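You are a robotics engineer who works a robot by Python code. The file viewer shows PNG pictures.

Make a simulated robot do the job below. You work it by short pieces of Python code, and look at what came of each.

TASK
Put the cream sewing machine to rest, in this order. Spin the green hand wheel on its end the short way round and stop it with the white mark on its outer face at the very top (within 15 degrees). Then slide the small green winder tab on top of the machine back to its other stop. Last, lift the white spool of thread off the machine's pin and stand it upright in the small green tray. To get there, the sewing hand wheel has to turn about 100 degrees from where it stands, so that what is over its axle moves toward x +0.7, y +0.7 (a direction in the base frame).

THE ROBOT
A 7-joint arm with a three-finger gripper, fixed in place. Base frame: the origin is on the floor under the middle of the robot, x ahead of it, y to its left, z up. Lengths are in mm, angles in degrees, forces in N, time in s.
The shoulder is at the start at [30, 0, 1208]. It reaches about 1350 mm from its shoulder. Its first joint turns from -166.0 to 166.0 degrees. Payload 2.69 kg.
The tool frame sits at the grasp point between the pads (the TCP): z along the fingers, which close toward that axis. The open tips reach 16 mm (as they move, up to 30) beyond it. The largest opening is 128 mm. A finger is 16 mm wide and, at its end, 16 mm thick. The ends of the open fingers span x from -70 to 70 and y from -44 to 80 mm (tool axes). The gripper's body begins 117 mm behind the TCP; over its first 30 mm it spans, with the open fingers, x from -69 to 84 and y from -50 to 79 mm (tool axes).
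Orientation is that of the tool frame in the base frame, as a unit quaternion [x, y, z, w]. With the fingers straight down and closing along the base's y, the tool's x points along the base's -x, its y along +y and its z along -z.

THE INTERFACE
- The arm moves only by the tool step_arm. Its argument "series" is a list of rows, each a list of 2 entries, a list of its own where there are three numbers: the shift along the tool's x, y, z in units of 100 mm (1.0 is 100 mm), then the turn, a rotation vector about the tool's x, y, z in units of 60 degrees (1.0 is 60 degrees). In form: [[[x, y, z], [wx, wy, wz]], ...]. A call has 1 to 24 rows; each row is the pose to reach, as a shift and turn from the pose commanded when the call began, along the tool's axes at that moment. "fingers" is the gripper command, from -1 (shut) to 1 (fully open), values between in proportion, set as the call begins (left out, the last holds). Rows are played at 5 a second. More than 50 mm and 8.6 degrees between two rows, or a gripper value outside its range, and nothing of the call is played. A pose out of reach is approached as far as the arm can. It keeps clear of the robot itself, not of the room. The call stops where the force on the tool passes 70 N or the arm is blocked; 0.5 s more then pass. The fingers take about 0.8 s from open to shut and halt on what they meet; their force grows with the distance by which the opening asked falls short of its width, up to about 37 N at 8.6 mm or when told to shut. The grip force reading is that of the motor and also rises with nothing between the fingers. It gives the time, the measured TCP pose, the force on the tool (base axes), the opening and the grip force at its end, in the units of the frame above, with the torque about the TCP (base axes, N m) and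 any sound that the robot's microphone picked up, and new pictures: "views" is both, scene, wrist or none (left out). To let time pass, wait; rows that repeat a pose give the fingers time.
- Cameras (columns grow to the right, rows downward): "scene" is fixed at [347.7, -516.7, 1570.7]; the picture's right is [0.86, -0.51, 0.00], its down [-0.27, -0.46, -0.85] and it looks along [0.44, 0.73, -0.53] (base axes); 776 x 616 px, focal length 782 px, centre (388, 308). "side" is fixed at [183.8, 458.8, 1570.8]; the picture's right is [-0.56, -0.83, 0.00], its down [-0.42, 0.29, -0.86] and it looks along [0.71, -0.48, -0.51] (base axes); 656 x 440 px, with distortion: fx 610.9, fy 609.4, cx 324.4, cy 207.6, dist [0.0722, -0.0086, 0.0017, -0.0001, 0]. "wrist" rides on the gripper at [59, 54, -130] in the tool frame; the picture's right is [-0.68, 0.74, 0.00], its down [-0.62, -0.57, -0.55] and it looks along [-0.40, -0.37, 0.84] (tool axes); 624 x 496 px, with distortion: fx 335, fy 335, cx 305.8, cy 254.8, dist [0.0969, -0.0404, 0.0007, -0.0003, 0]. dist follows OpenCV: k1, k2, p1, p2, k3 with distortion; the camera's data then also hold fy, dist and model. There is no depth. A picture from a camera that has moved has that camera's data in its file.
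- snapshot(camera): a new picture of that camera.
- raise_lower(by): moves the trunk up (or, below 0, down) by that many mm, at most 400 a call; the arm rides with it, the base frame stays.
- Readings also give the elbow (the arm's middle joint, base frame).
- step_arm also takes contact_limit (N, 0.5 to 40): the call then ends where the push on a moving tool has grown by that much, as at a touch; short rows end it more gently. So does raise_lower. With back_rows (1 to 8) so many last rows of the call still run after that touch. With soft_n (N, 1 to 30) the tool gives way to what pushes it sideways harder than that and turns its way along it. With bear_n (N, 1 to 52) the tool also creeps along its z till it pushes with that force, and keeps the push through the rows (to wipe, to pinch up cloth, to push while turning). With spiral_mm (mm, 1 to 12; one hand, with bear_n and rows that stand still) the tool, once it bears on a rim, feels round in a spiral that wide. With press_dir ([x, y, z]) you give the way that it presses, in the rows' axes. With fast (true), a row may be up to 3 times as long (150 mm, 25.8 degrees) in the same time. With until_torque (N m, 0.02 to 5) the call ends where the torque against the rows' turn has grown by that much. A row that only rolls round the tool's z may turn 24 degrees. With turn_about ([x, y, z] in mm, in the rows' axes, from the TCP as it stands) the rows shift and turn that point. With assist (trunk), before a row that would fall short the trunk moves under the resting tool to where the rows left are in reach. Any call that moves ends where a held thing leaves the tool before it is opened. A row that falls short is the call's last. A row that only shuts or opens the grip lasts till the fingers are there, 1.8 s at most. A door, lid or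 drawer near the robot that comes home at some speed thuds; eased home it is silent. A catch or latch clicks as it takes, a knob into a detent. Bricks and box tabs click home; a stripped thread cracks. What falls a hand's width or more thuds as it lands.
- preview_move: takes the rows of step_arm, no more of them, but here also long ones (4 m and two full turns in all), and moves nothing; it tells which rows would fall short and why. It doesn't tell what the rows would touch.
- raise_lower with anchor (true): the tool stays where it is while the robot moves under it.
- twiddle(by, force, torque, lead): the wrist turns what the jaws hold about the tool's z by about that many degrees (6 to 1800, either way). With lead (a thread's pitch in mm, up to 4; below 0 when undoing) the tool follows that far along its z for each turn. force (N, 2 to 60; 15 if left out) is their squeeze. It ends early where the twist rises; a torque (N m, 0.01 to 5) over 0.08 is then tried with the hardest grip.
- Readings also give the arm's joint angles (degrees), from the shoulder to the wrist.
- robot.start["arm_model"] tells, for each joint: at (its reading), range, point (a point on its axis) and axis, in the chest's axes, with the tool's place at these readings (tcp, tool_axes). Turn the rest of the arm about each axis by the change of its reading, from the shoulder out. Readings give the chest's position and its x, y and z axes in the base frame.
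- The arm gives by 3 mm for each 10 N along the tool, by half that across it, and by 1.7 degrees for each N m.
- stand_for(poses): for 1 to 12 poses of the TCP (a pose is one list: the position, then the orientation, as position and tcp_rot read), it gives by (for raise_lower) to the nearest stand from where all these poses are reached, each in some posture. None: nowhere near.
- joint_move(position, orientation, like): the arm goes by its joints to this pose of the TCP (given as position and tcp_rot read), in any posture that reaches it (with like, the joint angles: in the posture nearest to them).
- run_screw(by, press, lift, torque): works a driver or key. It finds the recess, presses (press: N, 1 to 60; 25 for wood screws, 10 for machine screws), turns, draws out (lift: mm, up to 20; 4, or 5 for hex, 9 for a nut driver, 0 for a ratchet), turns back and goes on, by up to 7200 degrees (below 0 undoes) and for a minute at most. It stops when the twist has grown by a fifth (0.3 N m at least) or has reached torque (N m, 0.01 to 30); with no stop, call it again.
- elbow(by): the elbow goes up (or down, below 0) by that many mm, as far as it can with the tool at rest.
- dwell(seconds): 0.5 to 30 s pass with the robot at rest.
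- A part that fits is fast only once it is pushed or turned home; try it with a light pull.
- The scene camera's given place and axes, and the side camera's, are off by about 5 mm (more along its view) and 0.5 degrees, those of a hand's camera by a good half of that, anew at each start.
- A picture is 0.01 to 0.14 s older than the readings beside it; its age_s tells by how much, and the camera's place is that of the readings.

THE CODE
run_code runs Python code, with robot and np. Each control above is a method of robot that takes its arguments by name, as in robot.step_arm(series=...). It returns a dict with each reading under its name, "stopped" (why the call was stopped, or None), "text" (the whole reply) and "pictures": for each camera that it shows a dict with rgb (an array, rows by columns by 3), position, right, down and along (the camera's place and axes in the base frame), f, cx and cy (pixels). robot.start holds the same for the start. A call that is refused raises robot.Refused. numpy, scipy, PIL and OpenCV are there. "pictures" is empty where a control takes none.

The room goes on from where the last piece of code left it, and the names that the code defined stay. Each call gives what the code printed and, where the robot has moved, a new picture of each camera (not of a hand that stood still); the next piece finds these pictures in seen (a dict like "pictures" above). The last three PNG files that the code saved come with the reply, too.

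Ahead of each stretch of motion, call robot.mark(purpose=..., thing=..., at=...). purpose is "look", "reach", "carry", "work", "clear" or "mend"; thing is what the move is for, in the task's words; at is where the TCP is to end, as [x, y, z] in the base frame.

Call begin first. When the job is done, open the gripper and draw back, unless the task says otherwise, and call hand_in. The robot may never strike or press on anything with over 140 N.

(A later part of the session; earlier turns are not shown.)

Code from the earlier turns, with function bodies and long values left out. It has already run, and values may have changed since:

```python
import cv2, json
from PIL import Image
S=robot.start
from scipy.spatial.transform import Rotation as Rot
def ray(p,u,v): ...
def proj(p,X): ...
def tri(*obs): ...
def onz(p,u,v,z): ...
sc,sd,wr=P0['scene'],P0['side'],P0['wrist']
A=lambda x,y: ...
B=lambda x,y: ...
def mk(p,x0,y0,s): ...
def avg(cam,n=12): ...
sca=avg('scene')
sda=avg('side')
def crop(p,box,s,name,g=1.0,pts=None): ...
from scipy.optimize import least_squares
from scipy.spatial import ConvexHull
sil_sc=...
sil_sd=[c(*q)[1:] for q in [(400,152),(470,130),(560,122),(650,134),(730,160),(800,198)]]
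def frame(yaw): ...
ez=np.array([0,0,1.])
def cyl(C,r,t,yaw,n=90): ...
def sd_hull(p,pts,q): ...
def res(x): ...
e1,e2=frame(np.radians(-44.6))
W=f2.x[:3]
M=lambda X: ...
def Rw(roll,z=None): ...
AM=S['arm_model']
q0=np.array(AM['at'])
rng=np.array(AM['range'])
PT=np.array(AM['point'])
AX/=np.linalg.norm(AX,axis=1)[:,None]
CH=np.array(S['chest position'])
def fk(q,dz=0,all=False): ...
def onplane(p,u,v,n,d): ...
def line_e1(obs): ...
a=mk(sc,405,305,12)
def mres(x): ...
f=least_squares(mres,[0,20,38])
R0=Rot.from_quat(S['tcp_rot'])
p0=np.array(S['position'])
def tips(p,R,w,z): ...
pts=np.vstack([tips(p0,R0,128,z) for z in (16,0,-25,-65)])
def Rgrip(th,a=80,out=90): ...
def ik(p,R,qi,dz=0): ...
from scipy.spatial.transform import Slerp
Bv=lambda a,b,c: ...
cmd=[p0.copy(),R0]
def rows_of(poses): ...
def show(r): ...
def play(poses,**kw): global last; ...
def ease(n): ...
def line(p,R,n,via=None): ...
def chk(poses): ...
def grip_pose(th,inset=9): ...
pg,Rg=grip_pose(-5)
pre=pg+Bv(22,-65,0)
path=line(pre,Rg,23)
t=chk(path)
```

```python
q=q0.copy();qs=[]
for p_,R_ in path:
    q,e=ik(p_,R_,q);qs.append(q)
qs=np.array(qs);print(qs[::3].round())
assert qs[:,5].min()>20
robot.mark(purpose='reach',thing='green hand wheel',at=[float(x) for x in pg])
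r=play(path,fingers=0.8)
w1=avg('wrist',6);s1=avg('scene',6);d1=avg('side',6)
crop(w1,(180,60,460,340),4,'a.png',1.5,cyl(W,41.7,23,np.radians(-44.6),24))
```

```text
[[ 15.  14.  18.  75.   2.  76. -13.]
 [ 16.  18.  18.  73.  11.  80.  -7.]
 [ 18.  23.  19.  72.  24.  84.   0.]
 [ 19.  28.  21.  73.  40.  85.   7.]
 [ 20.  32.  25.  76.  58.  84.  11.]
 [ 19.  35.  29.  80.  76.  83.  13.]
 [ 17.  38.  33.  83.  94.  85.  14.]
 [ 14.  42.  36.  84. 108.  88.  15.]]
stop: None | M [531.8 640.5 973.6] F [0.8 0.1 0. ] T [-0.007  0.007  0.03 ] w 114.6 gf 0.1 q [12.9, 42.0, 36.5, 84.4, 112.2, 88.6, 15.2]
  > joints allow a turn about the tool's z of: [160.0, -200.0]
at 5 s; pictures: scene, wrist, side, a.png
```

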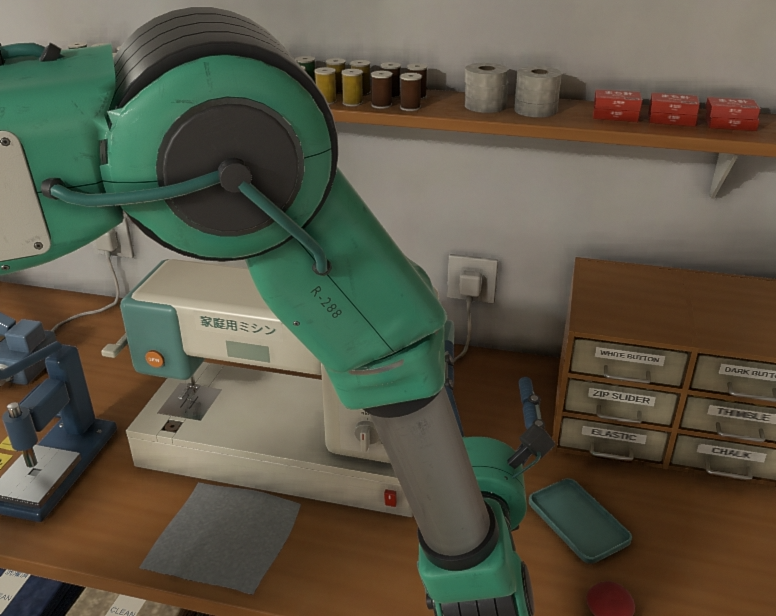

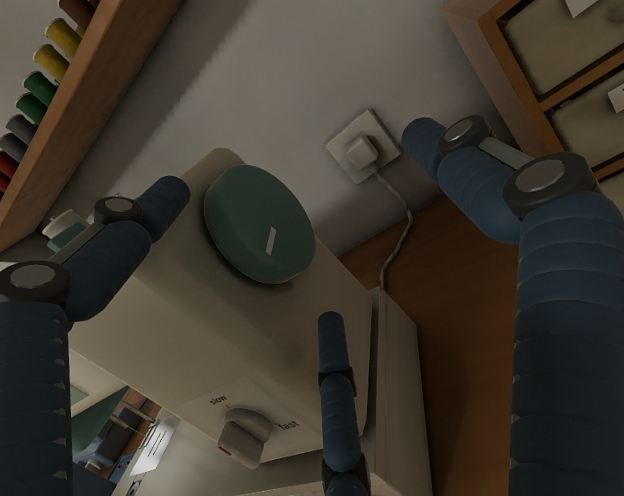

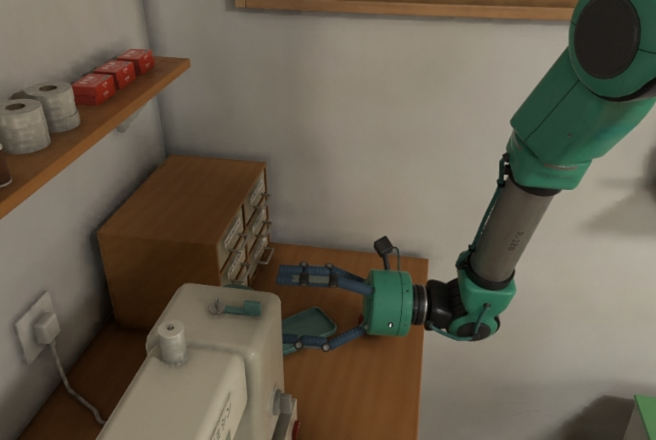

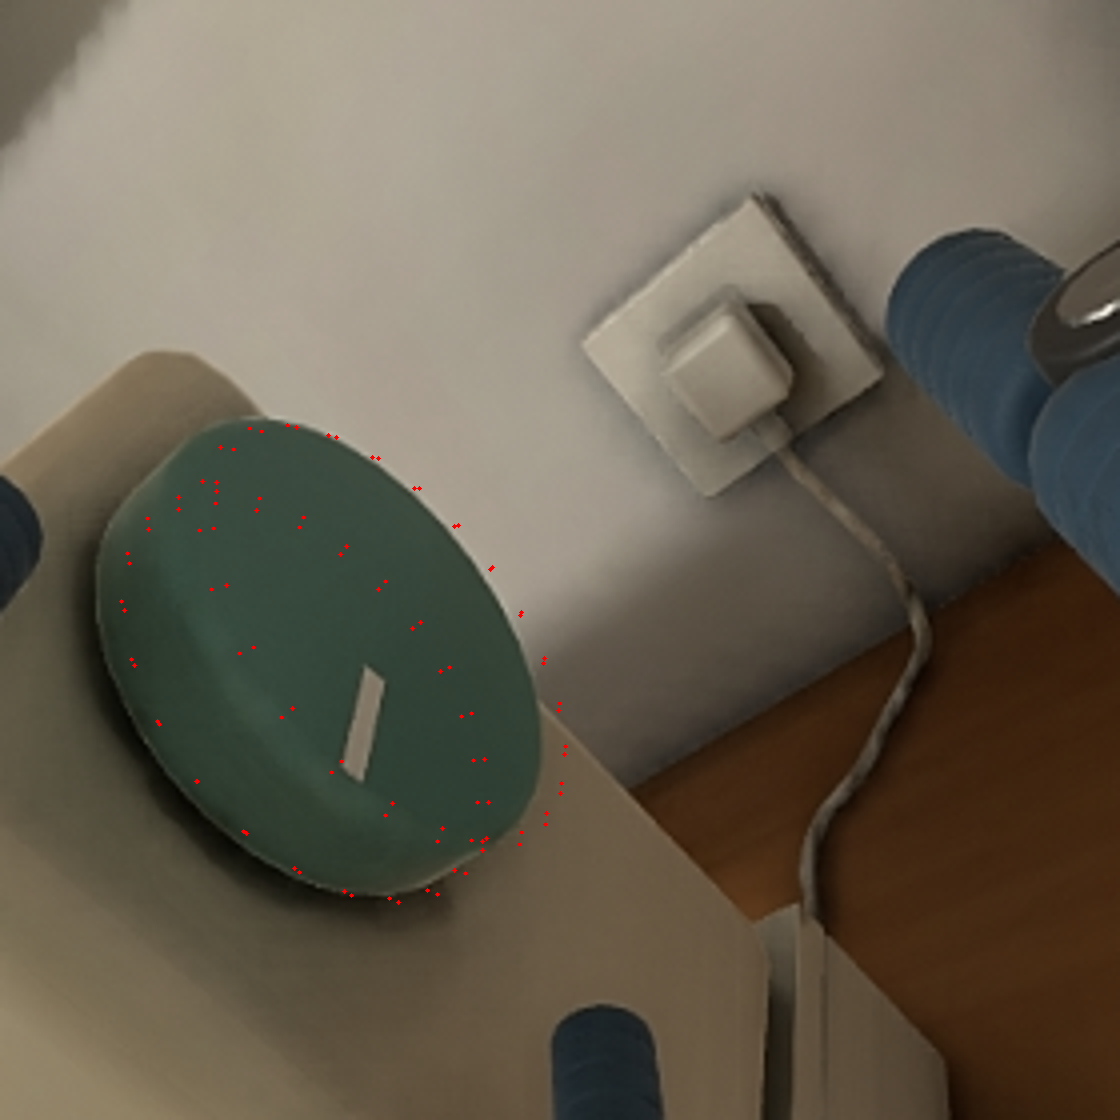

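```python
p1=np.array(last['position']);R1=Rot.from_quat(last['tcp_rot'])
print(R1.inv().apply(w1['position']-p1),R0.inv().apply(wr['position']-p0), np.degrees((R1*cmd[1].inv()).as_rotvec()),M(p1-cmd[0]))
for w_,R_ in((w1,R1),(wr,R0)):print(R_.inv().apply(np.array([w_['right'],w_['down'],w_['along']])).round(4))
print('fk',M(fk(np.array(last['joint angles']),last['chest position'][2]-CH[2])[0]),last['chest position'],last['chest axes'])
from scipy.ndimage import map_coordinates,gaussian_filter
def finger_pts(w,k,reach,L=34,rad=8,b=2.5):
    t=np.radians([90,210,330][k]);c=np.array([(w/2+8)*np.cos(t),(w/2+8)*np.sin(t),0])
    th=np.linspace(0,2*np.pi,36,endpoint=False);ring=np.c_[np.cos(th),np.sin(th),0*th]
    return np.vstack([c+ring*rad+[0,0,reach-L]]+[c+ring*(rad-b+b*np.cos(a))+[0,0,reach-b+b*np.sin(a)] for a in np.radians([0,30,60,90])])
def edges(p,pts,feat,srch=7,step=2,keep=None):
    uv=proj(p,pts);h=ConvexHull(uv);V=uv[h.vertices];V=np.vstack([V,V[:1]])
    s=np.r_[0,np.cumsum(np.linalg.norm(np.diff(V,axis=0),axis=1))];out=[]
    for t in np.arange(0,s[-1],step):
        i=min(np.searchsorted(s,t,'right')-1,len(V)-2);d=(V[i+1]-V[i])/(s[i+1]-s[i]);x=V[i]+d*(t-s[i]);n=np.array([d[1],-d[0]])
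        if keep and not keep(x):continue
        o=np.arange(-srch,srch,.1);xy=x+o[:,None]*n
        v=map_coordinates(feat,[xy[:,1],xy[:,0]],order=1,mode='nearest');g=-np.gradient(gaussian_filter(v,5));j=np.argmax(g)
        if 3<j<len(o)-4:out.append(xy[j])
    return np.array(out)
def blue(p):
    im=np.asarray(p['rgb'],float);return im[...,2]*.6-im[...,0]
def green(p):
    im=np.asarray(p['rgb'],float);return (im[...,1]-im[...,0])/(im.sum(2)+20)
FO=[]
for nm,p,pp,RR,w,re in [('scene',sca,p0,R0,128,16),('side',sda,p0,R0,128,16),('wrist',wr,p0,R0,128,16),('wrist',w1,p1,R1,114.6,20)]:
    for k in range(3):
        fp=finger_pts(w,k,re);X=pp+RR.apply(fp)
        tip=proj(p,X[-36:].mean(0))[0];base=proj(p,X[:36].mean(0))[0]
        keep=lambda x:np.dot(x-base,tip-base)/np.dot(tip-base,tip-base)>.5
        FO.append((nm,p,pp,RR,w,k,edges(p,X,blue(p),9 if nm!='side' else 5,2,keep)))
we=edges(w1,cyl(W-3*e1+1.5*ez,41.7,23,np.radians(-44.6)),green(w1),5,4)
def draw(p,E,box,s,name):
    crop(p,box,s,name,1.5);im=np.array(Image.open(name))
    for u,v in E:cv2.circle(im,(int((u-box[0]+.5)*s),int((v-box[1]+.5)*s)),2,(255,0,0),-1)
    Image.fromarray(im).save(name)
draw(w1,np.vstack([f[-1] for f in FO[9:]]+[we]),(120,90,470,380),3,'a.png')
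draw(sca,np.vstack([f[-1] for f in FO[:3]]),(520,170,776,340),4,'b.png')
draw(wr,np.vstack([f[-1] for f in FO[6:9]]),(120,90,470,380),3,'c.png')
```

```text
[  59.91086935   54.01179198 -129.64101997] [  59.6   56.7 -128.9] [ 0.16863603  0.2498191  -0.04378464] [-1.5  1.2 -0.5]
[[-0.6766  0.7364  0.0024]
 [-0.6161 -0.5644 -0.5494]
 [-0.4033 -0.3733  0.8355]]
[[-6.767e-01  7.363e-01  4.000e-04]
 [-6.154e-01 -5.653e-01 -5.493e-01]
 [-4.043e-01 -3.719e-01  8.356e-01]]
fk [530.4 639.6 974.6] [-0.5, -0.2, 1207.3] [[1.0, 0.0, -0.0004], [0.0, 1.0, 0.0], [0.0004, 0.0, 1.0]]
at 5 s; pictures: a.png, b.png, c.png
```

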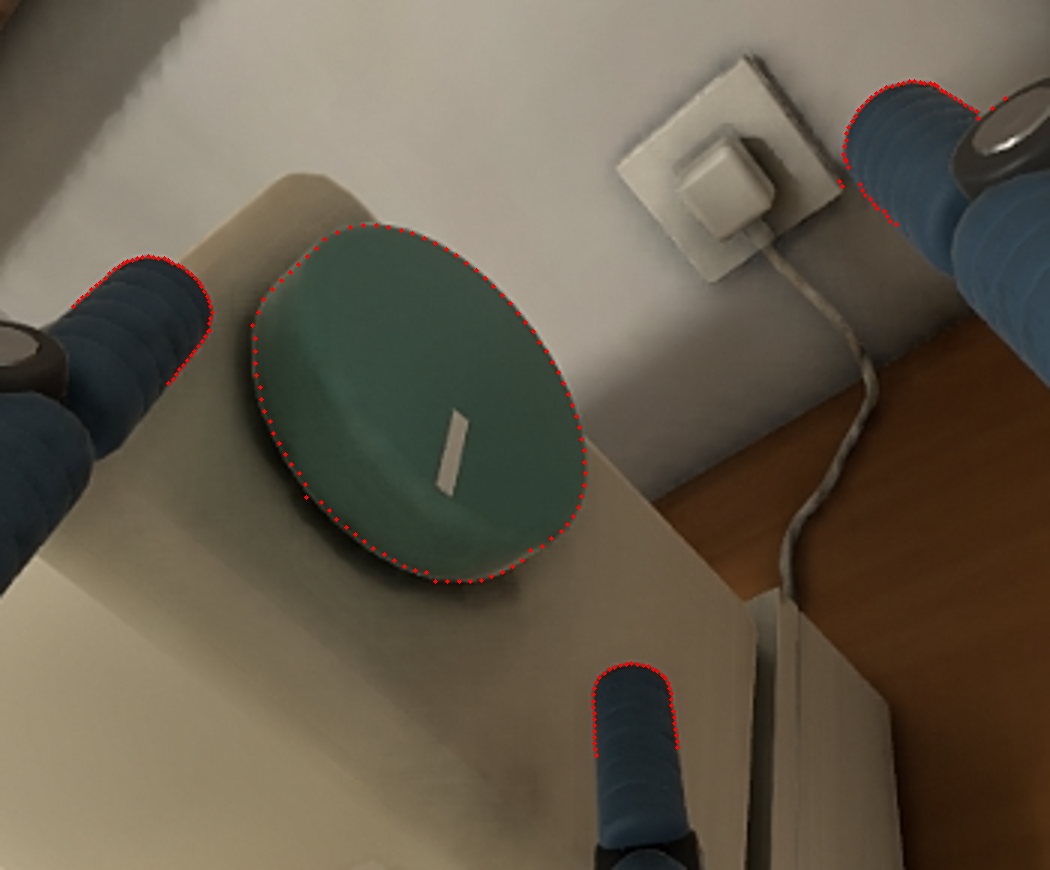

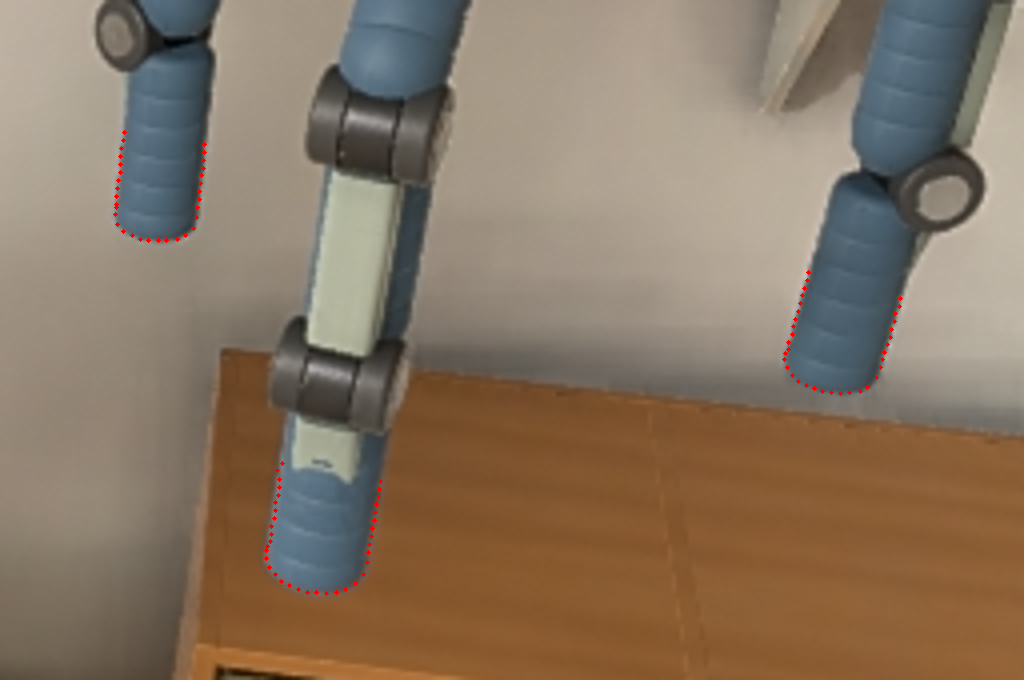

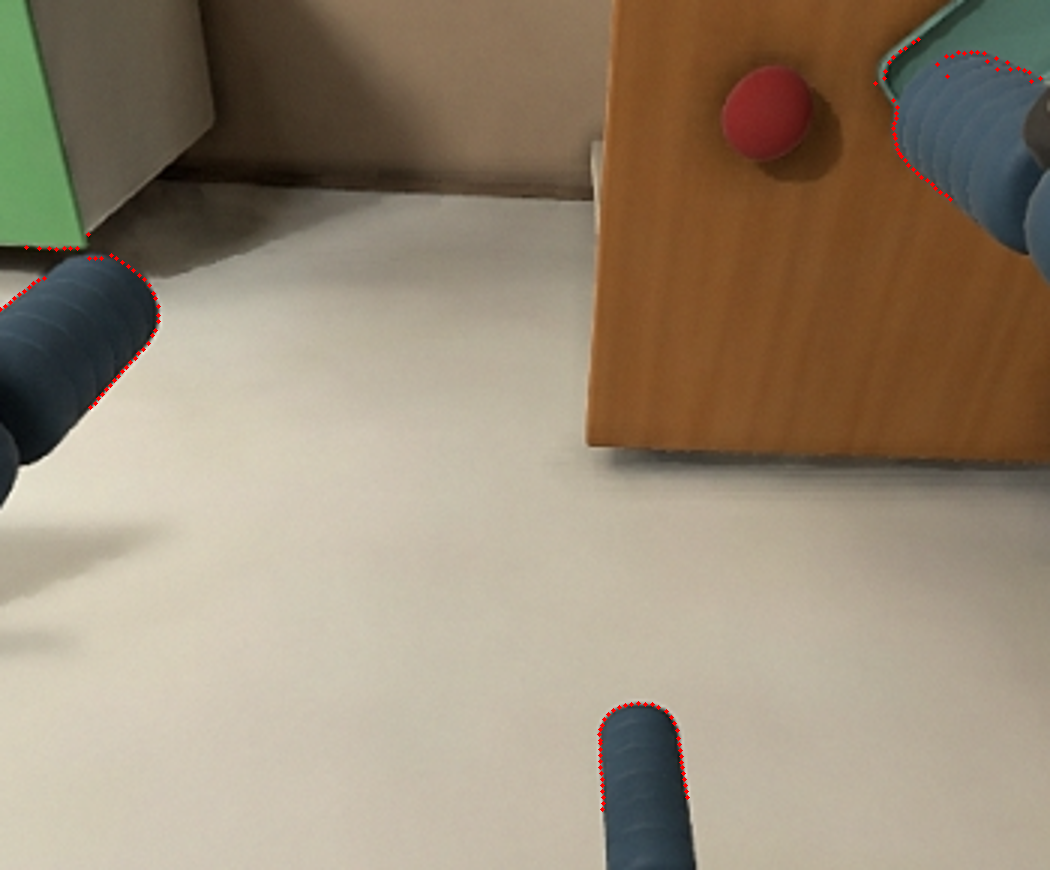

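```python
crop(sca,(435,245,510,315),12,'a.png',1.5)
CT=np.array([59.4,54.4,-129.6]);CA=np.array([[-.6766,.7363,.0014],[-.6158,-.5648,-.5493],[-.4038,-.3726,.8356]])
CA=Rot.from_matrix(CA).as_matrix()
def fixcam(p,x):
    q=dict(p);R=Rot.from_rotvec(np.radians(x[3:6]));q['position']=np.array(p['position'])+x[:3]
    for k in('right','down','along'):q[k]=R.apply(p[k])
    return q
def wcam(p,pp,RR,x):
    q=dict(p);R=RR*Rot.from_rotvec(np.radians(x[3:6]));q['position']=pp+RR.apply(CT+x[:3])
    for i,k in enumerate(('right','down','along')):q[k]=R.apply(CA[i])
    return q
p0m=(p0+fk(q0)[0])/2;p1m=(p1+cmd[0])/2;R1m=Rot.concatenate([R1,cmd[1]]).mean()
def cylb(C,r,t,yaw,b,n=60):
    e1,e2=frame(yaw);th=np.linspace(0,2*np.pi,n,endpoint=False)
    ring=np.outer(np.cos(th),e2)+np.outer(np.sin(th),ez);o=[]
    for a in np.radians([0,30,60,90]):
        o+=[C+(r-b+b*np.cos(a))*ring-(b-b*np.sin(a))*e1,C+(r-b+b*np.cos(a))*ring-(t-b+b*np.sin(a))*e1]
    return np.vstack(o)
def sdh(p,pts,q):
    E=ConvexHull(proj(p,pts)).equations;return (np.array(q)@E[:,:2].T+E[:,2]).max(1)
a=mk('sc',500,450,6);b=mk('sd',260,280,6);c=mk('w0',340,30,5);A=mk('sc',290,230,5);B=mk('sd',130,260,5);D=mk('w1',180,60,4);a2=mk('sc',405,305,12)
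LM=dict(t1=[a(530,650),b(455,285),c(366,420)],t2=[a(788,520),b(338,165)],t3=[a(180,285),c(690,158)],t4=[a(415,175),c(778,330)],
 spool=[A(158,146),B(203,343)],wpin=[A(484,307),B(431,190)],disc=[A(484,362),B(433,238)],tab_o=[A(427,432),B(652,211)],tab_i=[A(447,392),B(574,204)],
 m_in=[a2(513,668),D(375,674)],m_out=[a2(472,825),D(351,773)],corner=[('sd',428,260),('w0',316,238)])
def cams(x): return dict(sc=fixcam(sc,x[0:6]),sd=fixcam(sd,x[6:12]),w0=wcam(wr,p0m,R0,x[12:18]),w1=wcam(w1,p1m,R1m,x[12:18]))
def tri2(obs):
    A_=np.zeros((3,3));b_=np.zeros(3)
    for p,u,v in obs:
        o,r=ray(p,u,v);M_=np.eye(3)-np.outer(r,r);A_+=M_;b_+=M_@o
    return np.linalg.solve(A_,b_)
def bres(x):
    C=cams(x);r=[x[:18]/np.array([4,4,4,.4,.4,.4]*2+[2,2,2,.25,.25,.25])]
    for i,(nm,p,pp,RR,w,k,E) in enumerate(FO):
        cam=C[['sc','sd','w0','w1'][i//3]];pp,RR=(p0m,R0) if i<9 else (p1m,R1m)
        r.append(.4*sdh(cam,pp+RR.apply(finger_pts(w,k,16 if i<9 else x[25],rad=x[26],b=x[27])),E))
    cy=cylb(x[18:21],x[21],x[22],np.radians(x[23]),x[24])
    r+=[sdh(C['sc'],cy,sil_sc),sdh(C['sd'],cy,sil_sd),.5*sdh(C['w1'],cy,we)]
    for o in LM.values():
        X=tri2([(C[n],u,v) for n,u,v in o]);r+=[(proj(C[n],X)[0]-[u,v]) for n,u,v in o]
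    return np.concatenate(r)
x0=np.r_[np.zeros(18),W,41.7,23,-44.6,3,20,8,2.5]
fb=least_squares(bres,x0,loss='cauchy',diff_step=None,x_scale=np.r_[[1,1,1,.1,.1,.1]*3,np.ones(10)]);xb=fb.x
print(xb[:18].reshape(3,6).round(2));print(M(xb[18:21]),xb[21:].round(2),fb.cost)
print('sig',np.sqrt(np.diag(np.linalg.inv(fb.jac.T@fb.jac)))[18:].round(2))
C=cams(xb)
for n,o in LM.items():print(n,M(tri2([(C[k],u,v) for k,u,v in o])))
u=onz(C['sc'],413,517,752)-onz(C['sc'],135,466,752);print(np.degrees(np.arctan2(u[1],u[0])))
```

```text
[[-1.48  5.65  0.58 -0.03  0.03 -0.35]
 [-1.36 -0.89  0.17 -0.04 -0.22 -0.11]
 [ 0.97  0.67 -0.85 -0.13 -0.03  0.07]]
[491.8 708.2 979.1] [ 41.84  24.38 -44.81   5.48  20.09   7.84   2.31] 33.270596825649015
sig [0.9  1.97 0.5  0.44 1.56 1.07 1.49 0.59 0.08 1.4 ]
t1 [699.  593.4 770.5]
t2 [752.6 643.3 769.4]
t3 [616.8 683.6 769.2]
t4 [668.5 732.1 769.4]
spool [ 315.1  729.1 1084.3]
wpin [ 406.9  708.  1059.9]
disc [ 406.9  708.8 1043.3]
tab_o [ 407.3  648.  1060.3]
tab_i [ 407.4  668.9 1059.3]
m_in [491.5 693.8 976.2]
m_out [491.3 670.4 972.4]
corner [984.2 426.2 750.7]
-44.97705973470063
at 5 s; pictures: a.png
```

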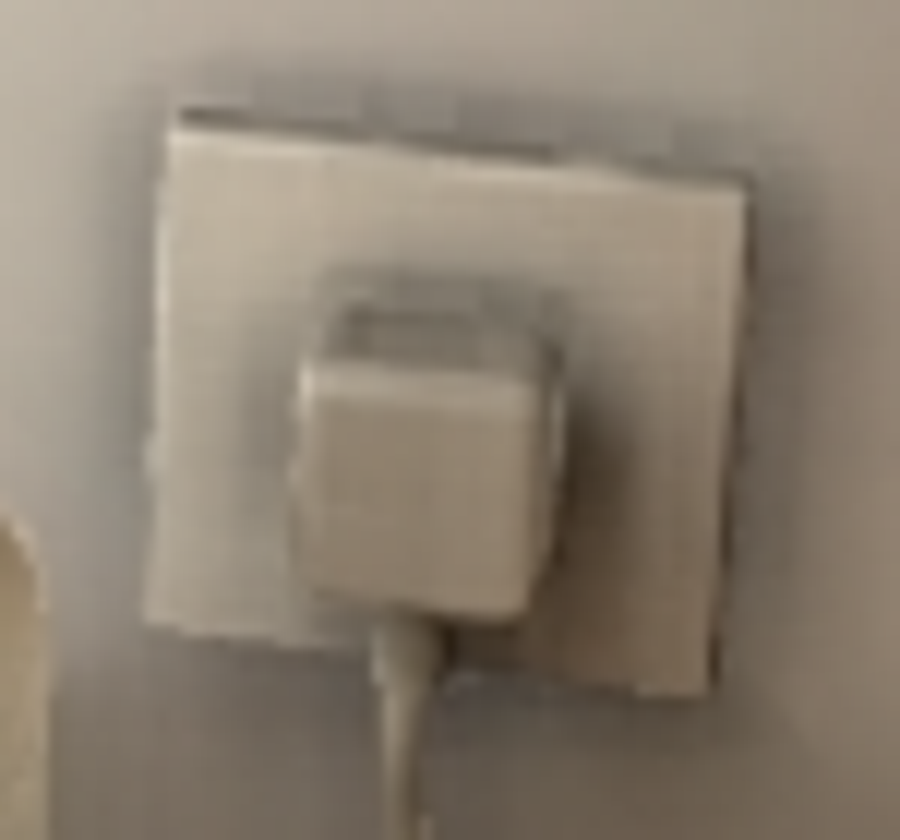

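```python
k_=mk('sc',435,245,12)
LM.update(s1=[k_(173,128),D(583,345)],s2=[k_(745,192),D(753,197)],s3=[k_(708,697),D(882,375)],s4=[k_(145,620),D(709,497)])
fb=least_squares(bres,xb,loss='cauchy',x_scale=np.r_[[1,1,1,.1,.1,.1]*3,np.ones(10)]);xb=fb.x
print(xb[:18].reshape(3,6).round(2));print(M(xb[18:21]),xb[21:].round(2),fb.cost,fb.fun[-16:].round(1))
e1,e2=frame(np.radians(-44.9));W=xb[18:21].copy();C=cams(xb)
L={n:tri2([(C[k],u,v) for k,u,v in o]) for n,o in LM.items()}
print('W',M(W));
for n in L:print(n,M(L[n]))
d=L['m_out']-L['m_in'];print('mark angle',np.degrees(np.arctan2(d[2],-d@e2)))
# pillar side plane from its back vertical edge (seen by scene and wrist)
def vline(obs):
    A_=[];b_=[]
    for p,u,v in obs:
        o,r=ray(p,u,v);n=np.cross(r,ez);n/=np.linalg.norm(n);A_.append([n@e1,n@e2]);b_.append(n@o)
    return np.linalg.lstsq(np.array(A_),np.array(b_),rcond=None)[0]
print('pillar back edge',vline([(C['sc'],)+a2(408,100)[1:],(C['w1'],)+D(640,800)[1:]]))
pg,Rg=grip_pose(-5,10.5)
for w,re in((114.6,20),(99,24.5)):
    X=pg+Rg.apply(np.vstack([finger_pts(w,k,re) for k in(1,2)]));print(w,(X@e1).min(),(X@e2).max())
```

```text
[[-2.24  6.13  0.39 -0.06 -0.   -0.43]
 [-0.41 -1.51 -0.47 -0.07 -0.21 -0.13]
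 [ 1.02  1.   -0.29 -0.   -0.06  0.09]]
[492.5 707.3 979.4] [ 41.63  24.6  -44.66   5.8   20.09   7.83   1.82] 34.29561074889379 [ 0.1 -0.1 -0.1  0.2  0.4 -0.1 -0.3  0.5  0.1 -0.  -0.1  0.1  0.3 -0.2
 -0.2  0.4]
W [488.8 709.9 979.4]
t1 [696.6 596.5 770.6]
t2 [749.9 646.7 769.5]
t3 [614.1 685.4 770.4]
t4 [665.5 733.9 770.7]
spool [ 312.   730.4 1084.2]
wpin [ 403.9  709.7 1059.9]
disc [ 403.8  710.6 1043.3]
tab_o [ 404.6  649.8 1060.3]
tab_i [ 404.5  670.7 1059.3]
m_in [488.5 695.4 976.6]
m_out [488.5 672.2 972.7]
corner [983.5 430.9 750.2]
s1 [ 431.8 1048.2  938.2]
s2 [ 513.6 1046.9  939.1]
s3 [ 514.2 1044.2  857.5]
s4 [ 431.5 1048.4  856.6]
mark angle -9.42461790799729
pillar back edge [461.22204682 777.98114797]
114.6 465.5893396744237 723.0651660623474
99 468.6486731116701 727.5658511975319
at 5 s; pictures: none, as the robot has not moved
```

```python
pg,Rg=grip_pose(-5,10)
robot.mark(purpose='reach',thing='green hand wheel',at=[float(x) for x in pg])
r=play(line(pg,Rg,8),contact_limit=6)
```

```text
stop: None | M [508.  705.2 975.8] F [-0.2 -0.5  1. ] T [0.021 0.007 0.   ] w 114.6 gf 0.0 q [7.7, 43.0, 35.5, 82.5, 117.1, 86.3, 16.2]
  > joints allow a turn about the tool's z of: [160.0, -190.0]
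at 8 s; pictures: scene, wrist, side
```

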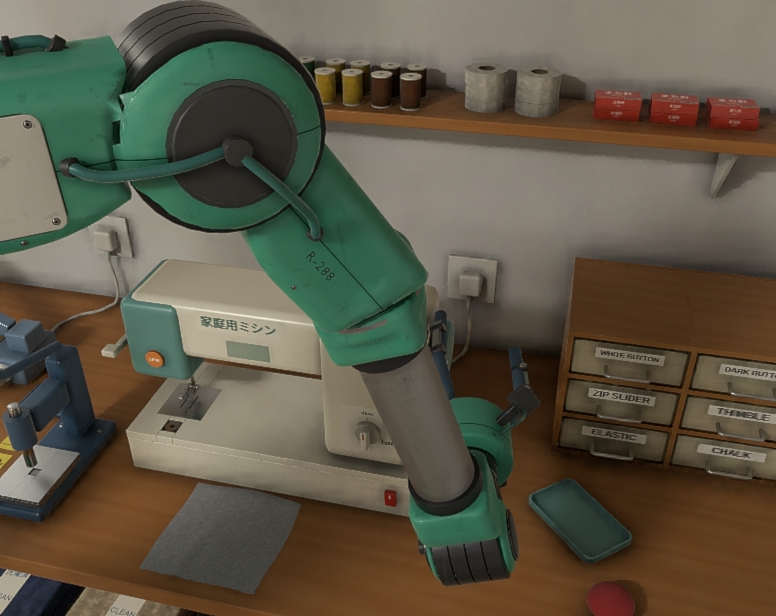

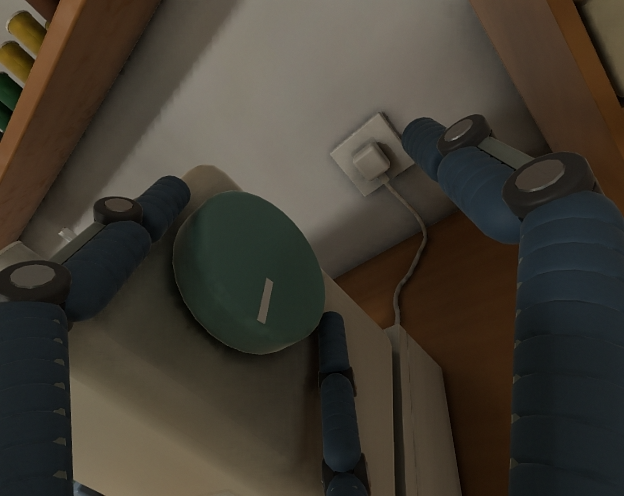

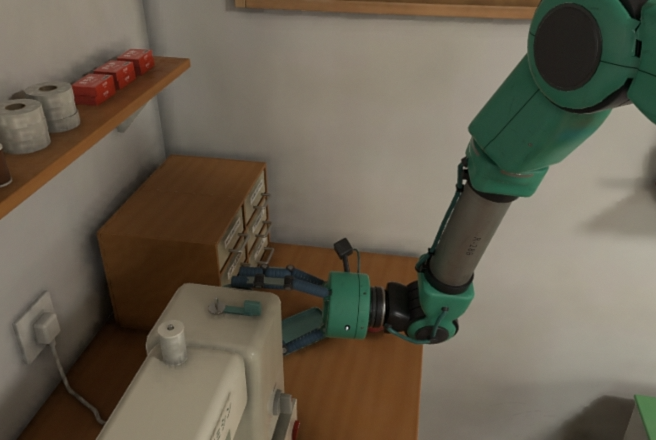

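```python
YAW=np.radians(-44.9)
def fitwheel(p,pp,RR,W0):
    cam=wcam(p,pp,RR,xb[12:18])
    E=edges(cam,cylb(W0,xb[21],xb[22],YAW,xb[24]),green(p),8,4)
    f=least_squares(lambda x:sdh(cam,cylb(x,xb[21],xb[22],YAW,xb[24]),E),W0,loss='cauchy')
    return f.x,np.median(abs(f.fun)),cam,E
w2=avg('wrist',6);cmd2=list(cmd)
W2,e_,cam2,E=fitwheel(w2,*cmd,W);print(M(W2),M(W),e_,M(cmd[0]))
draw(w2,E,(120,140,400,420),4,'a.png')
```

```text
[488.  709.1 981.6] [488.8 709.9 979.4] 0.27066426957186707 [509.2 703.1 978.8]
at 8 s; pictures: a.png
```

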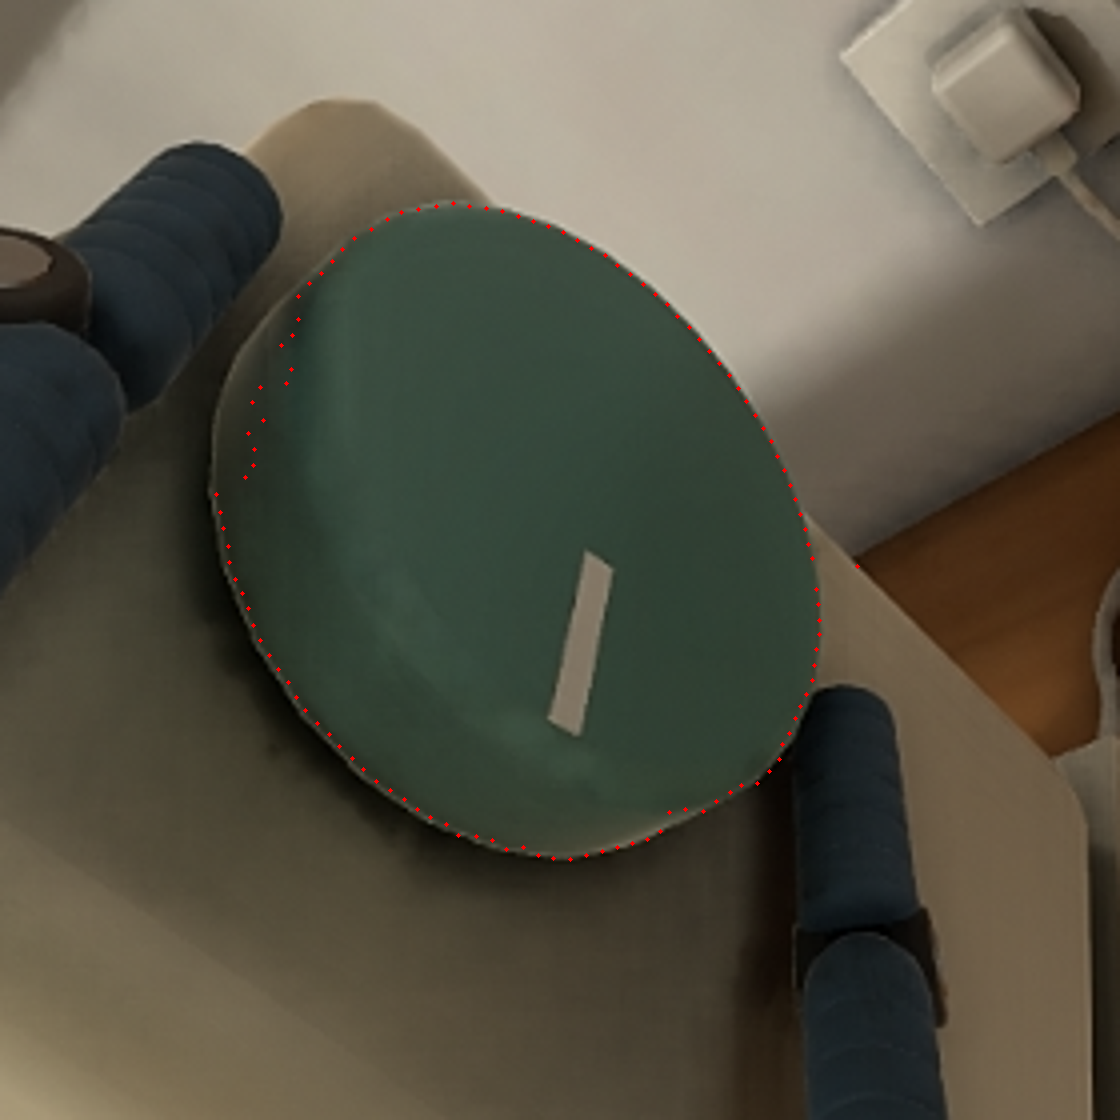

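```python
Wtrue=W.copy();W=Bv(488.3,709.5,981.2)
pg,Rg=grip_pose(-5,10)
r=play([(pg,Rg)]*5,fingers=92/64-1)
```

```text
stop: None | M [507.3 702.5 979.6] F [0.3 0.3 1.3] T [ 0.014 -0.    -0.03 ] w 97.5 gf 21.5 q [7.6, 42.5, 35.7, 82.9, 117.4, 86.2, 15.6]
  > mean force: [-0.62, 0.09, 0.89]
  > joints allow a turn about the tool's z of: [160.0, -190.0]
at 10 s; pictures: scene, wrist, side
```

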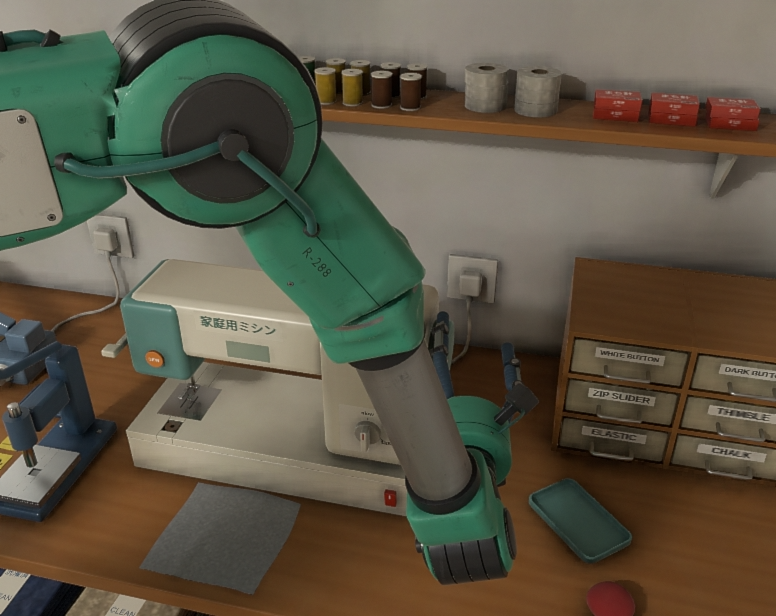

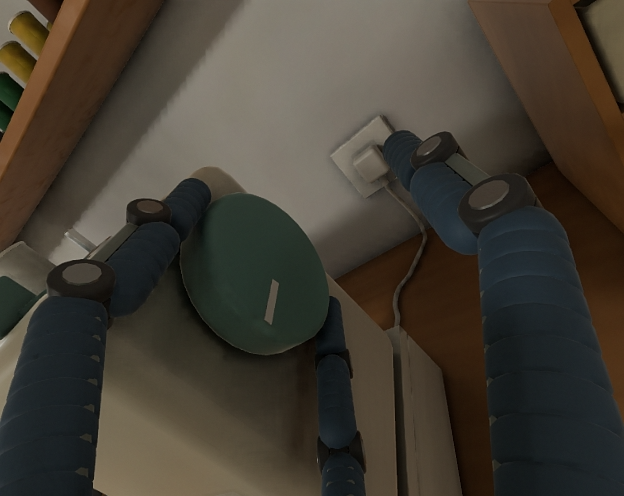

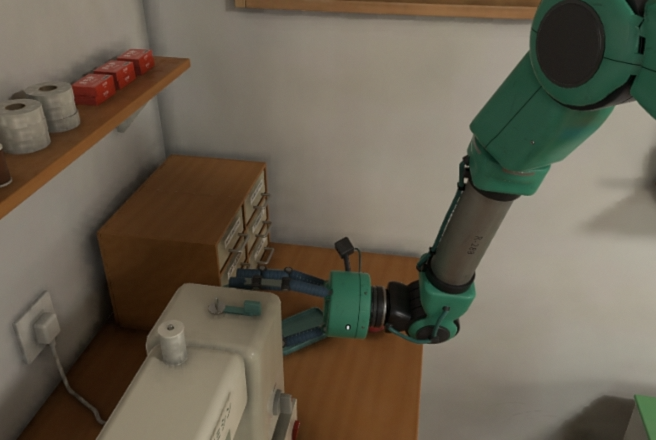

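```python
path=[]
for s in ease(24):
    p_,R_=grip_pose(-5+100*s,10);path.append((p_-ez*1.0*s,R_))
t=chk(path)
assert 'every row is in reach' in t['text']
robot.mark(purpose='work',thing='green hand wheel',at=[float(x) for x in path[-1][0]])
r=play(path,contact_limit=25)
w3=avg('wrist',6);cmd3=list(cmd);rd3=last
crop(w3,(0,140,400,440),3,'a.png',1.5)
```

```text
max step 0.6 5.2
every row is in reach
stop: None | M [508.4 709.8 985.6] F [-0.9 -1.8 -0.1] T [-0.021  0.092  0.03 ] w 97.4 gf 21.9 q [-8.2, 49.3, 2.3, 74.2, 5.4, 64.3, 140.7]
  > joints allow a turn about the tool's z of: [30.0, -310.0]
at 15 s; pictures: scene, wrist, side, a.png
```

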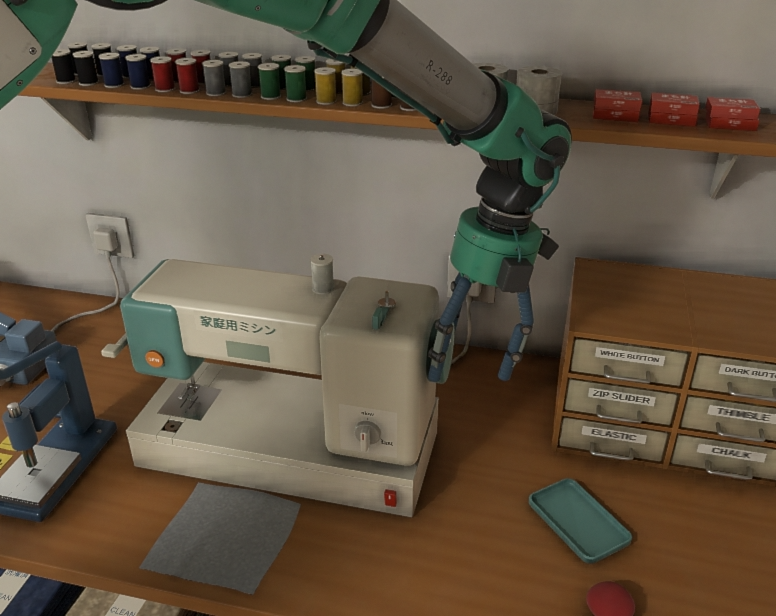

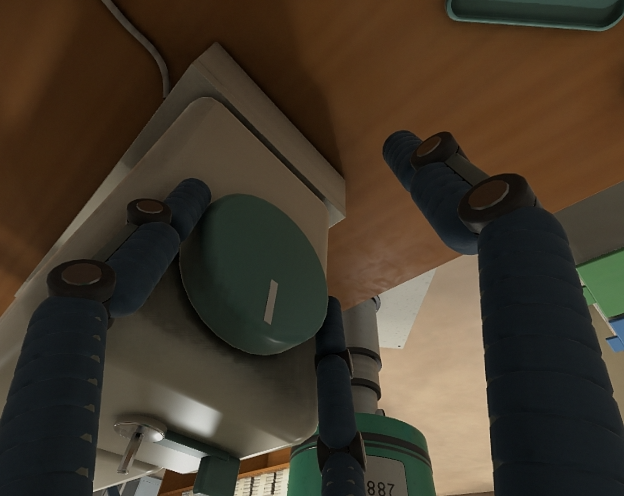

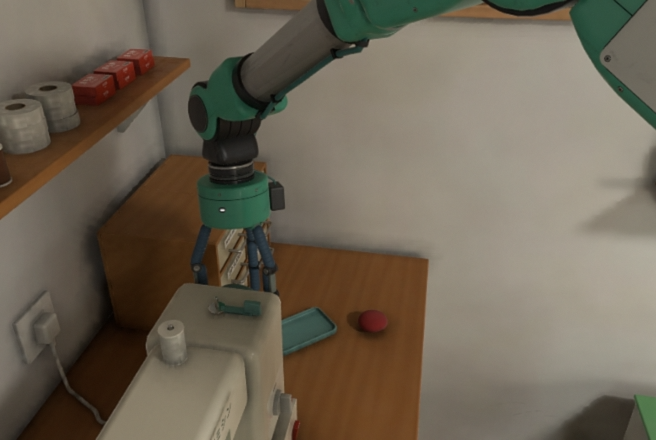

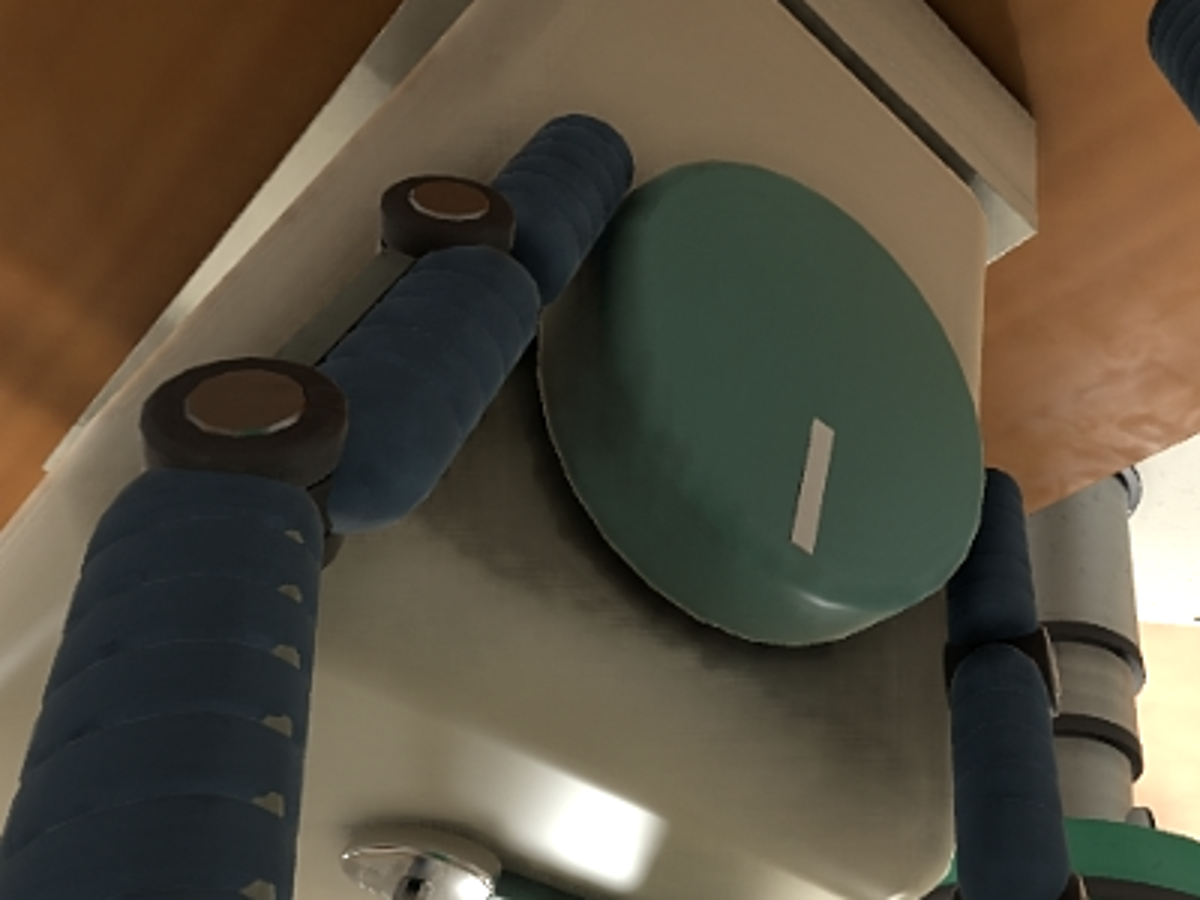

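```python
cam3=wcam(w3,*cmd3,xb[12:18]);g=mk(cam3,0,140,3)
mi=onplane(*g(824,423),e1,488.6);mo=onplane(*g(802,548),e1,488.6);d=mo-mi
print(M(mi),M(mo),'mark angle (90=top)',np.degrees(np.arctan2(d[2],-d@e2)))
crop(w3,(90,390,270,496),6,'a.png',1.7,[L['wpin'],L['disc'],L['tab_o'],L['tab_i']])
s3=avg('scene',8);d3=avg('side',8)
crop(s3,(310,260,450,360),8,'b.png',1.6);crop(d3,(150,270,300,380),7,'c.png',1.6)
```

```text
[488.6 710.1 995.5] [ 488.6  709.9 1018.7] mark angle (90=top) 89.52615961923065
at 15 s; pictures: a.png, b.png, c.png
```

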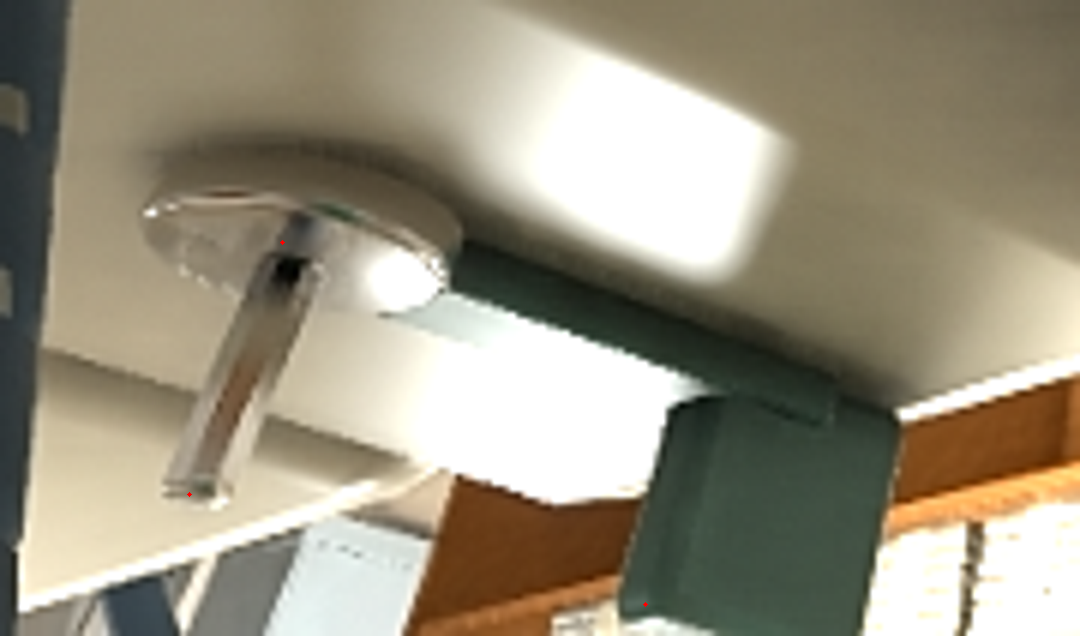

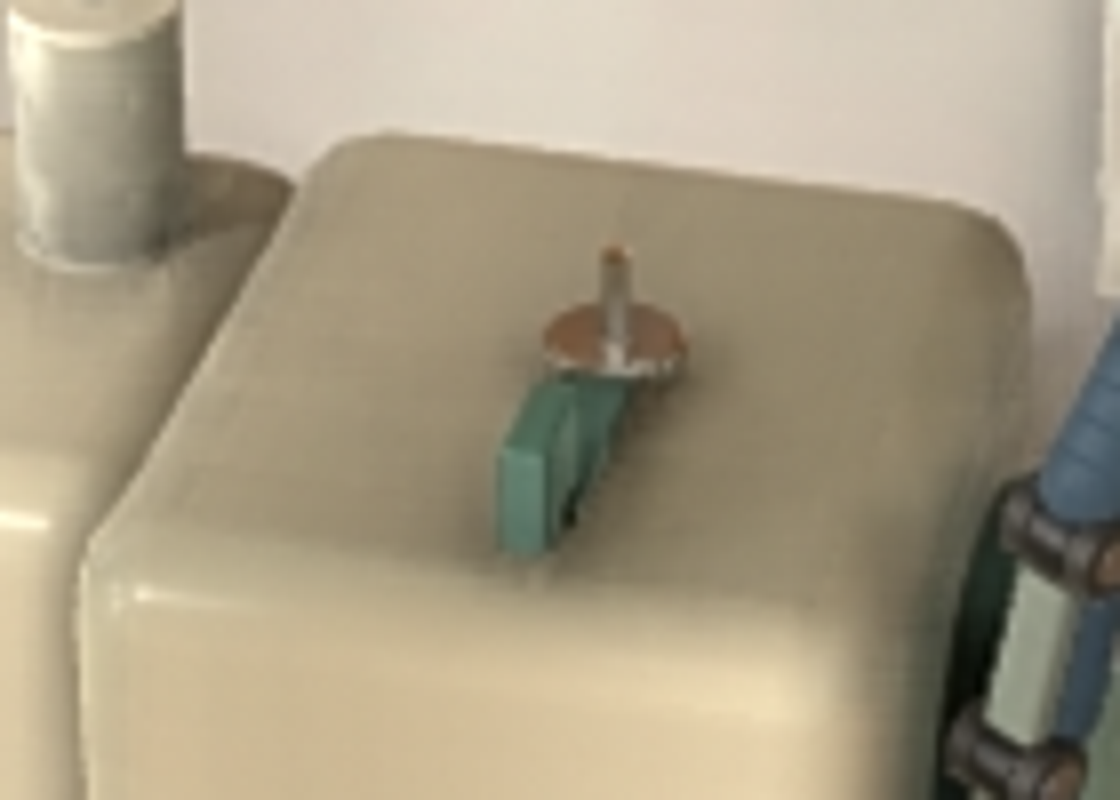

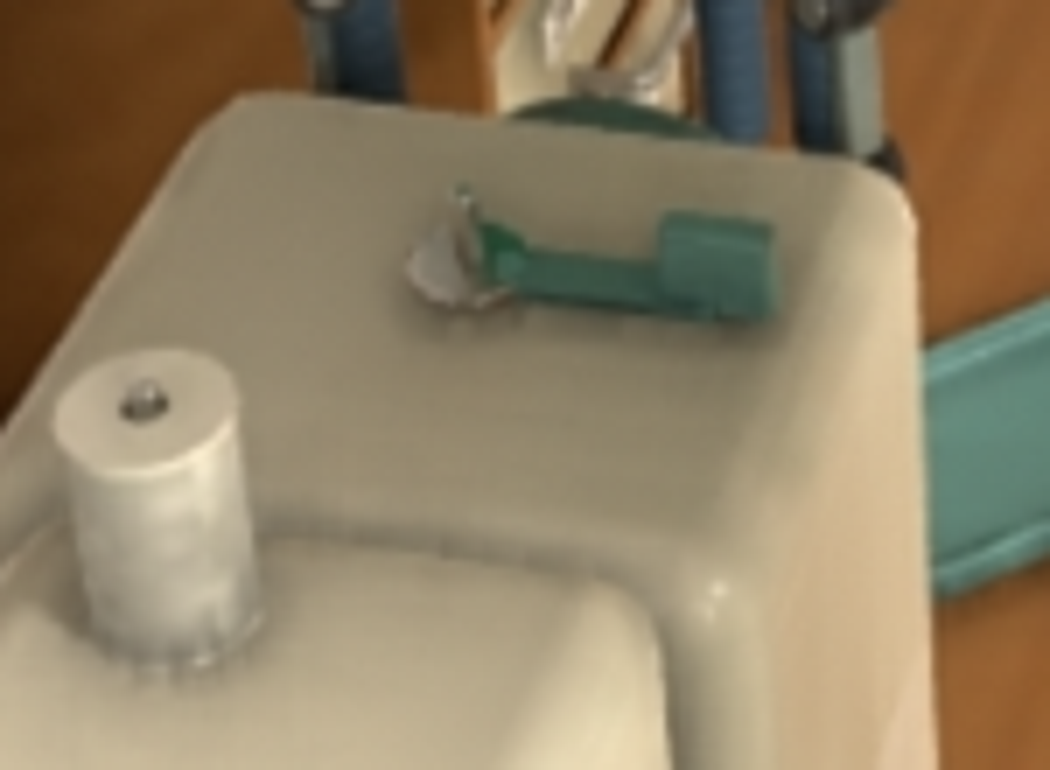

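```python
def Rv(yaw):  # fingers down, tool y at yaw from e1
    y=e1*np.cos(np.radians(yaw))+e2*np.sin(np.radians(yaw));z=-ez
    return Rot.from_matrix(np.c_[np.cross(y,z),y,z])
up=Bv(516,712,1075)
robot.mark(purpose='clear',thing='green hand wheel',at=[float(x) for x in up])
path=[tuple(cmd)]*4+line(up,cmd[1],5,via=[Bv(520,714,1025)])
r=play(path,fingers=112/64-1)
assert not r['stopped'] and r['gripper_width']>108
PV=Bv(403.9,710,0);rho=21
tabp=Bv(404.5,659-rho/2,1077)
robot.mark(purpose='reach',thing='green winder tab',at=[float(x) for x in tabp])
path=line(tabp+ez*28,Rv(30),10,via=[Bv(505,706,1125),tabp+ez*55])
r=play(path,fingers=26/64-1)
w4=avg('wrist',6);cmd4=list(cmd);cam4=wcam(w4,*cmd4,xb[12:18])
crop(cam4,(170,130,450,410),4,'a.png',1.5,[L['wpin'],L['disc'],L['tab_o'],L['tab_i']])
s4=avg('scene',6);crop(s4,(340,250,470,390),7,'b.png',1.6)
```

```text
stop: None | M [ 515.7  713.8 1075.9] F [-0.6  0.2  0.9] T [-0.028  0.    -0.03 ] w 112.5 gf 0.1 q [-8.0, 46.3, 0.3, 72.1, 5.1, 71.3, 141.2]
  > joints allow a turn about the tool's z of: [30.0, -310.0]
stop: None | M [ 401.5  649.6 1105.4] F [-0.6  0.6  0.2] T [ 0.028 -0.014 -0.03 ] w 26.3 gf 0.0 q [-14.0, 25.9, 6.5, 95.8, -0.2, 51.7, 118.8]
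  > joints allow a turn about the tool's z of: [50.0, -290.0]
at 20 s; pictures: scene, wrist, side, a.png, b.png
```

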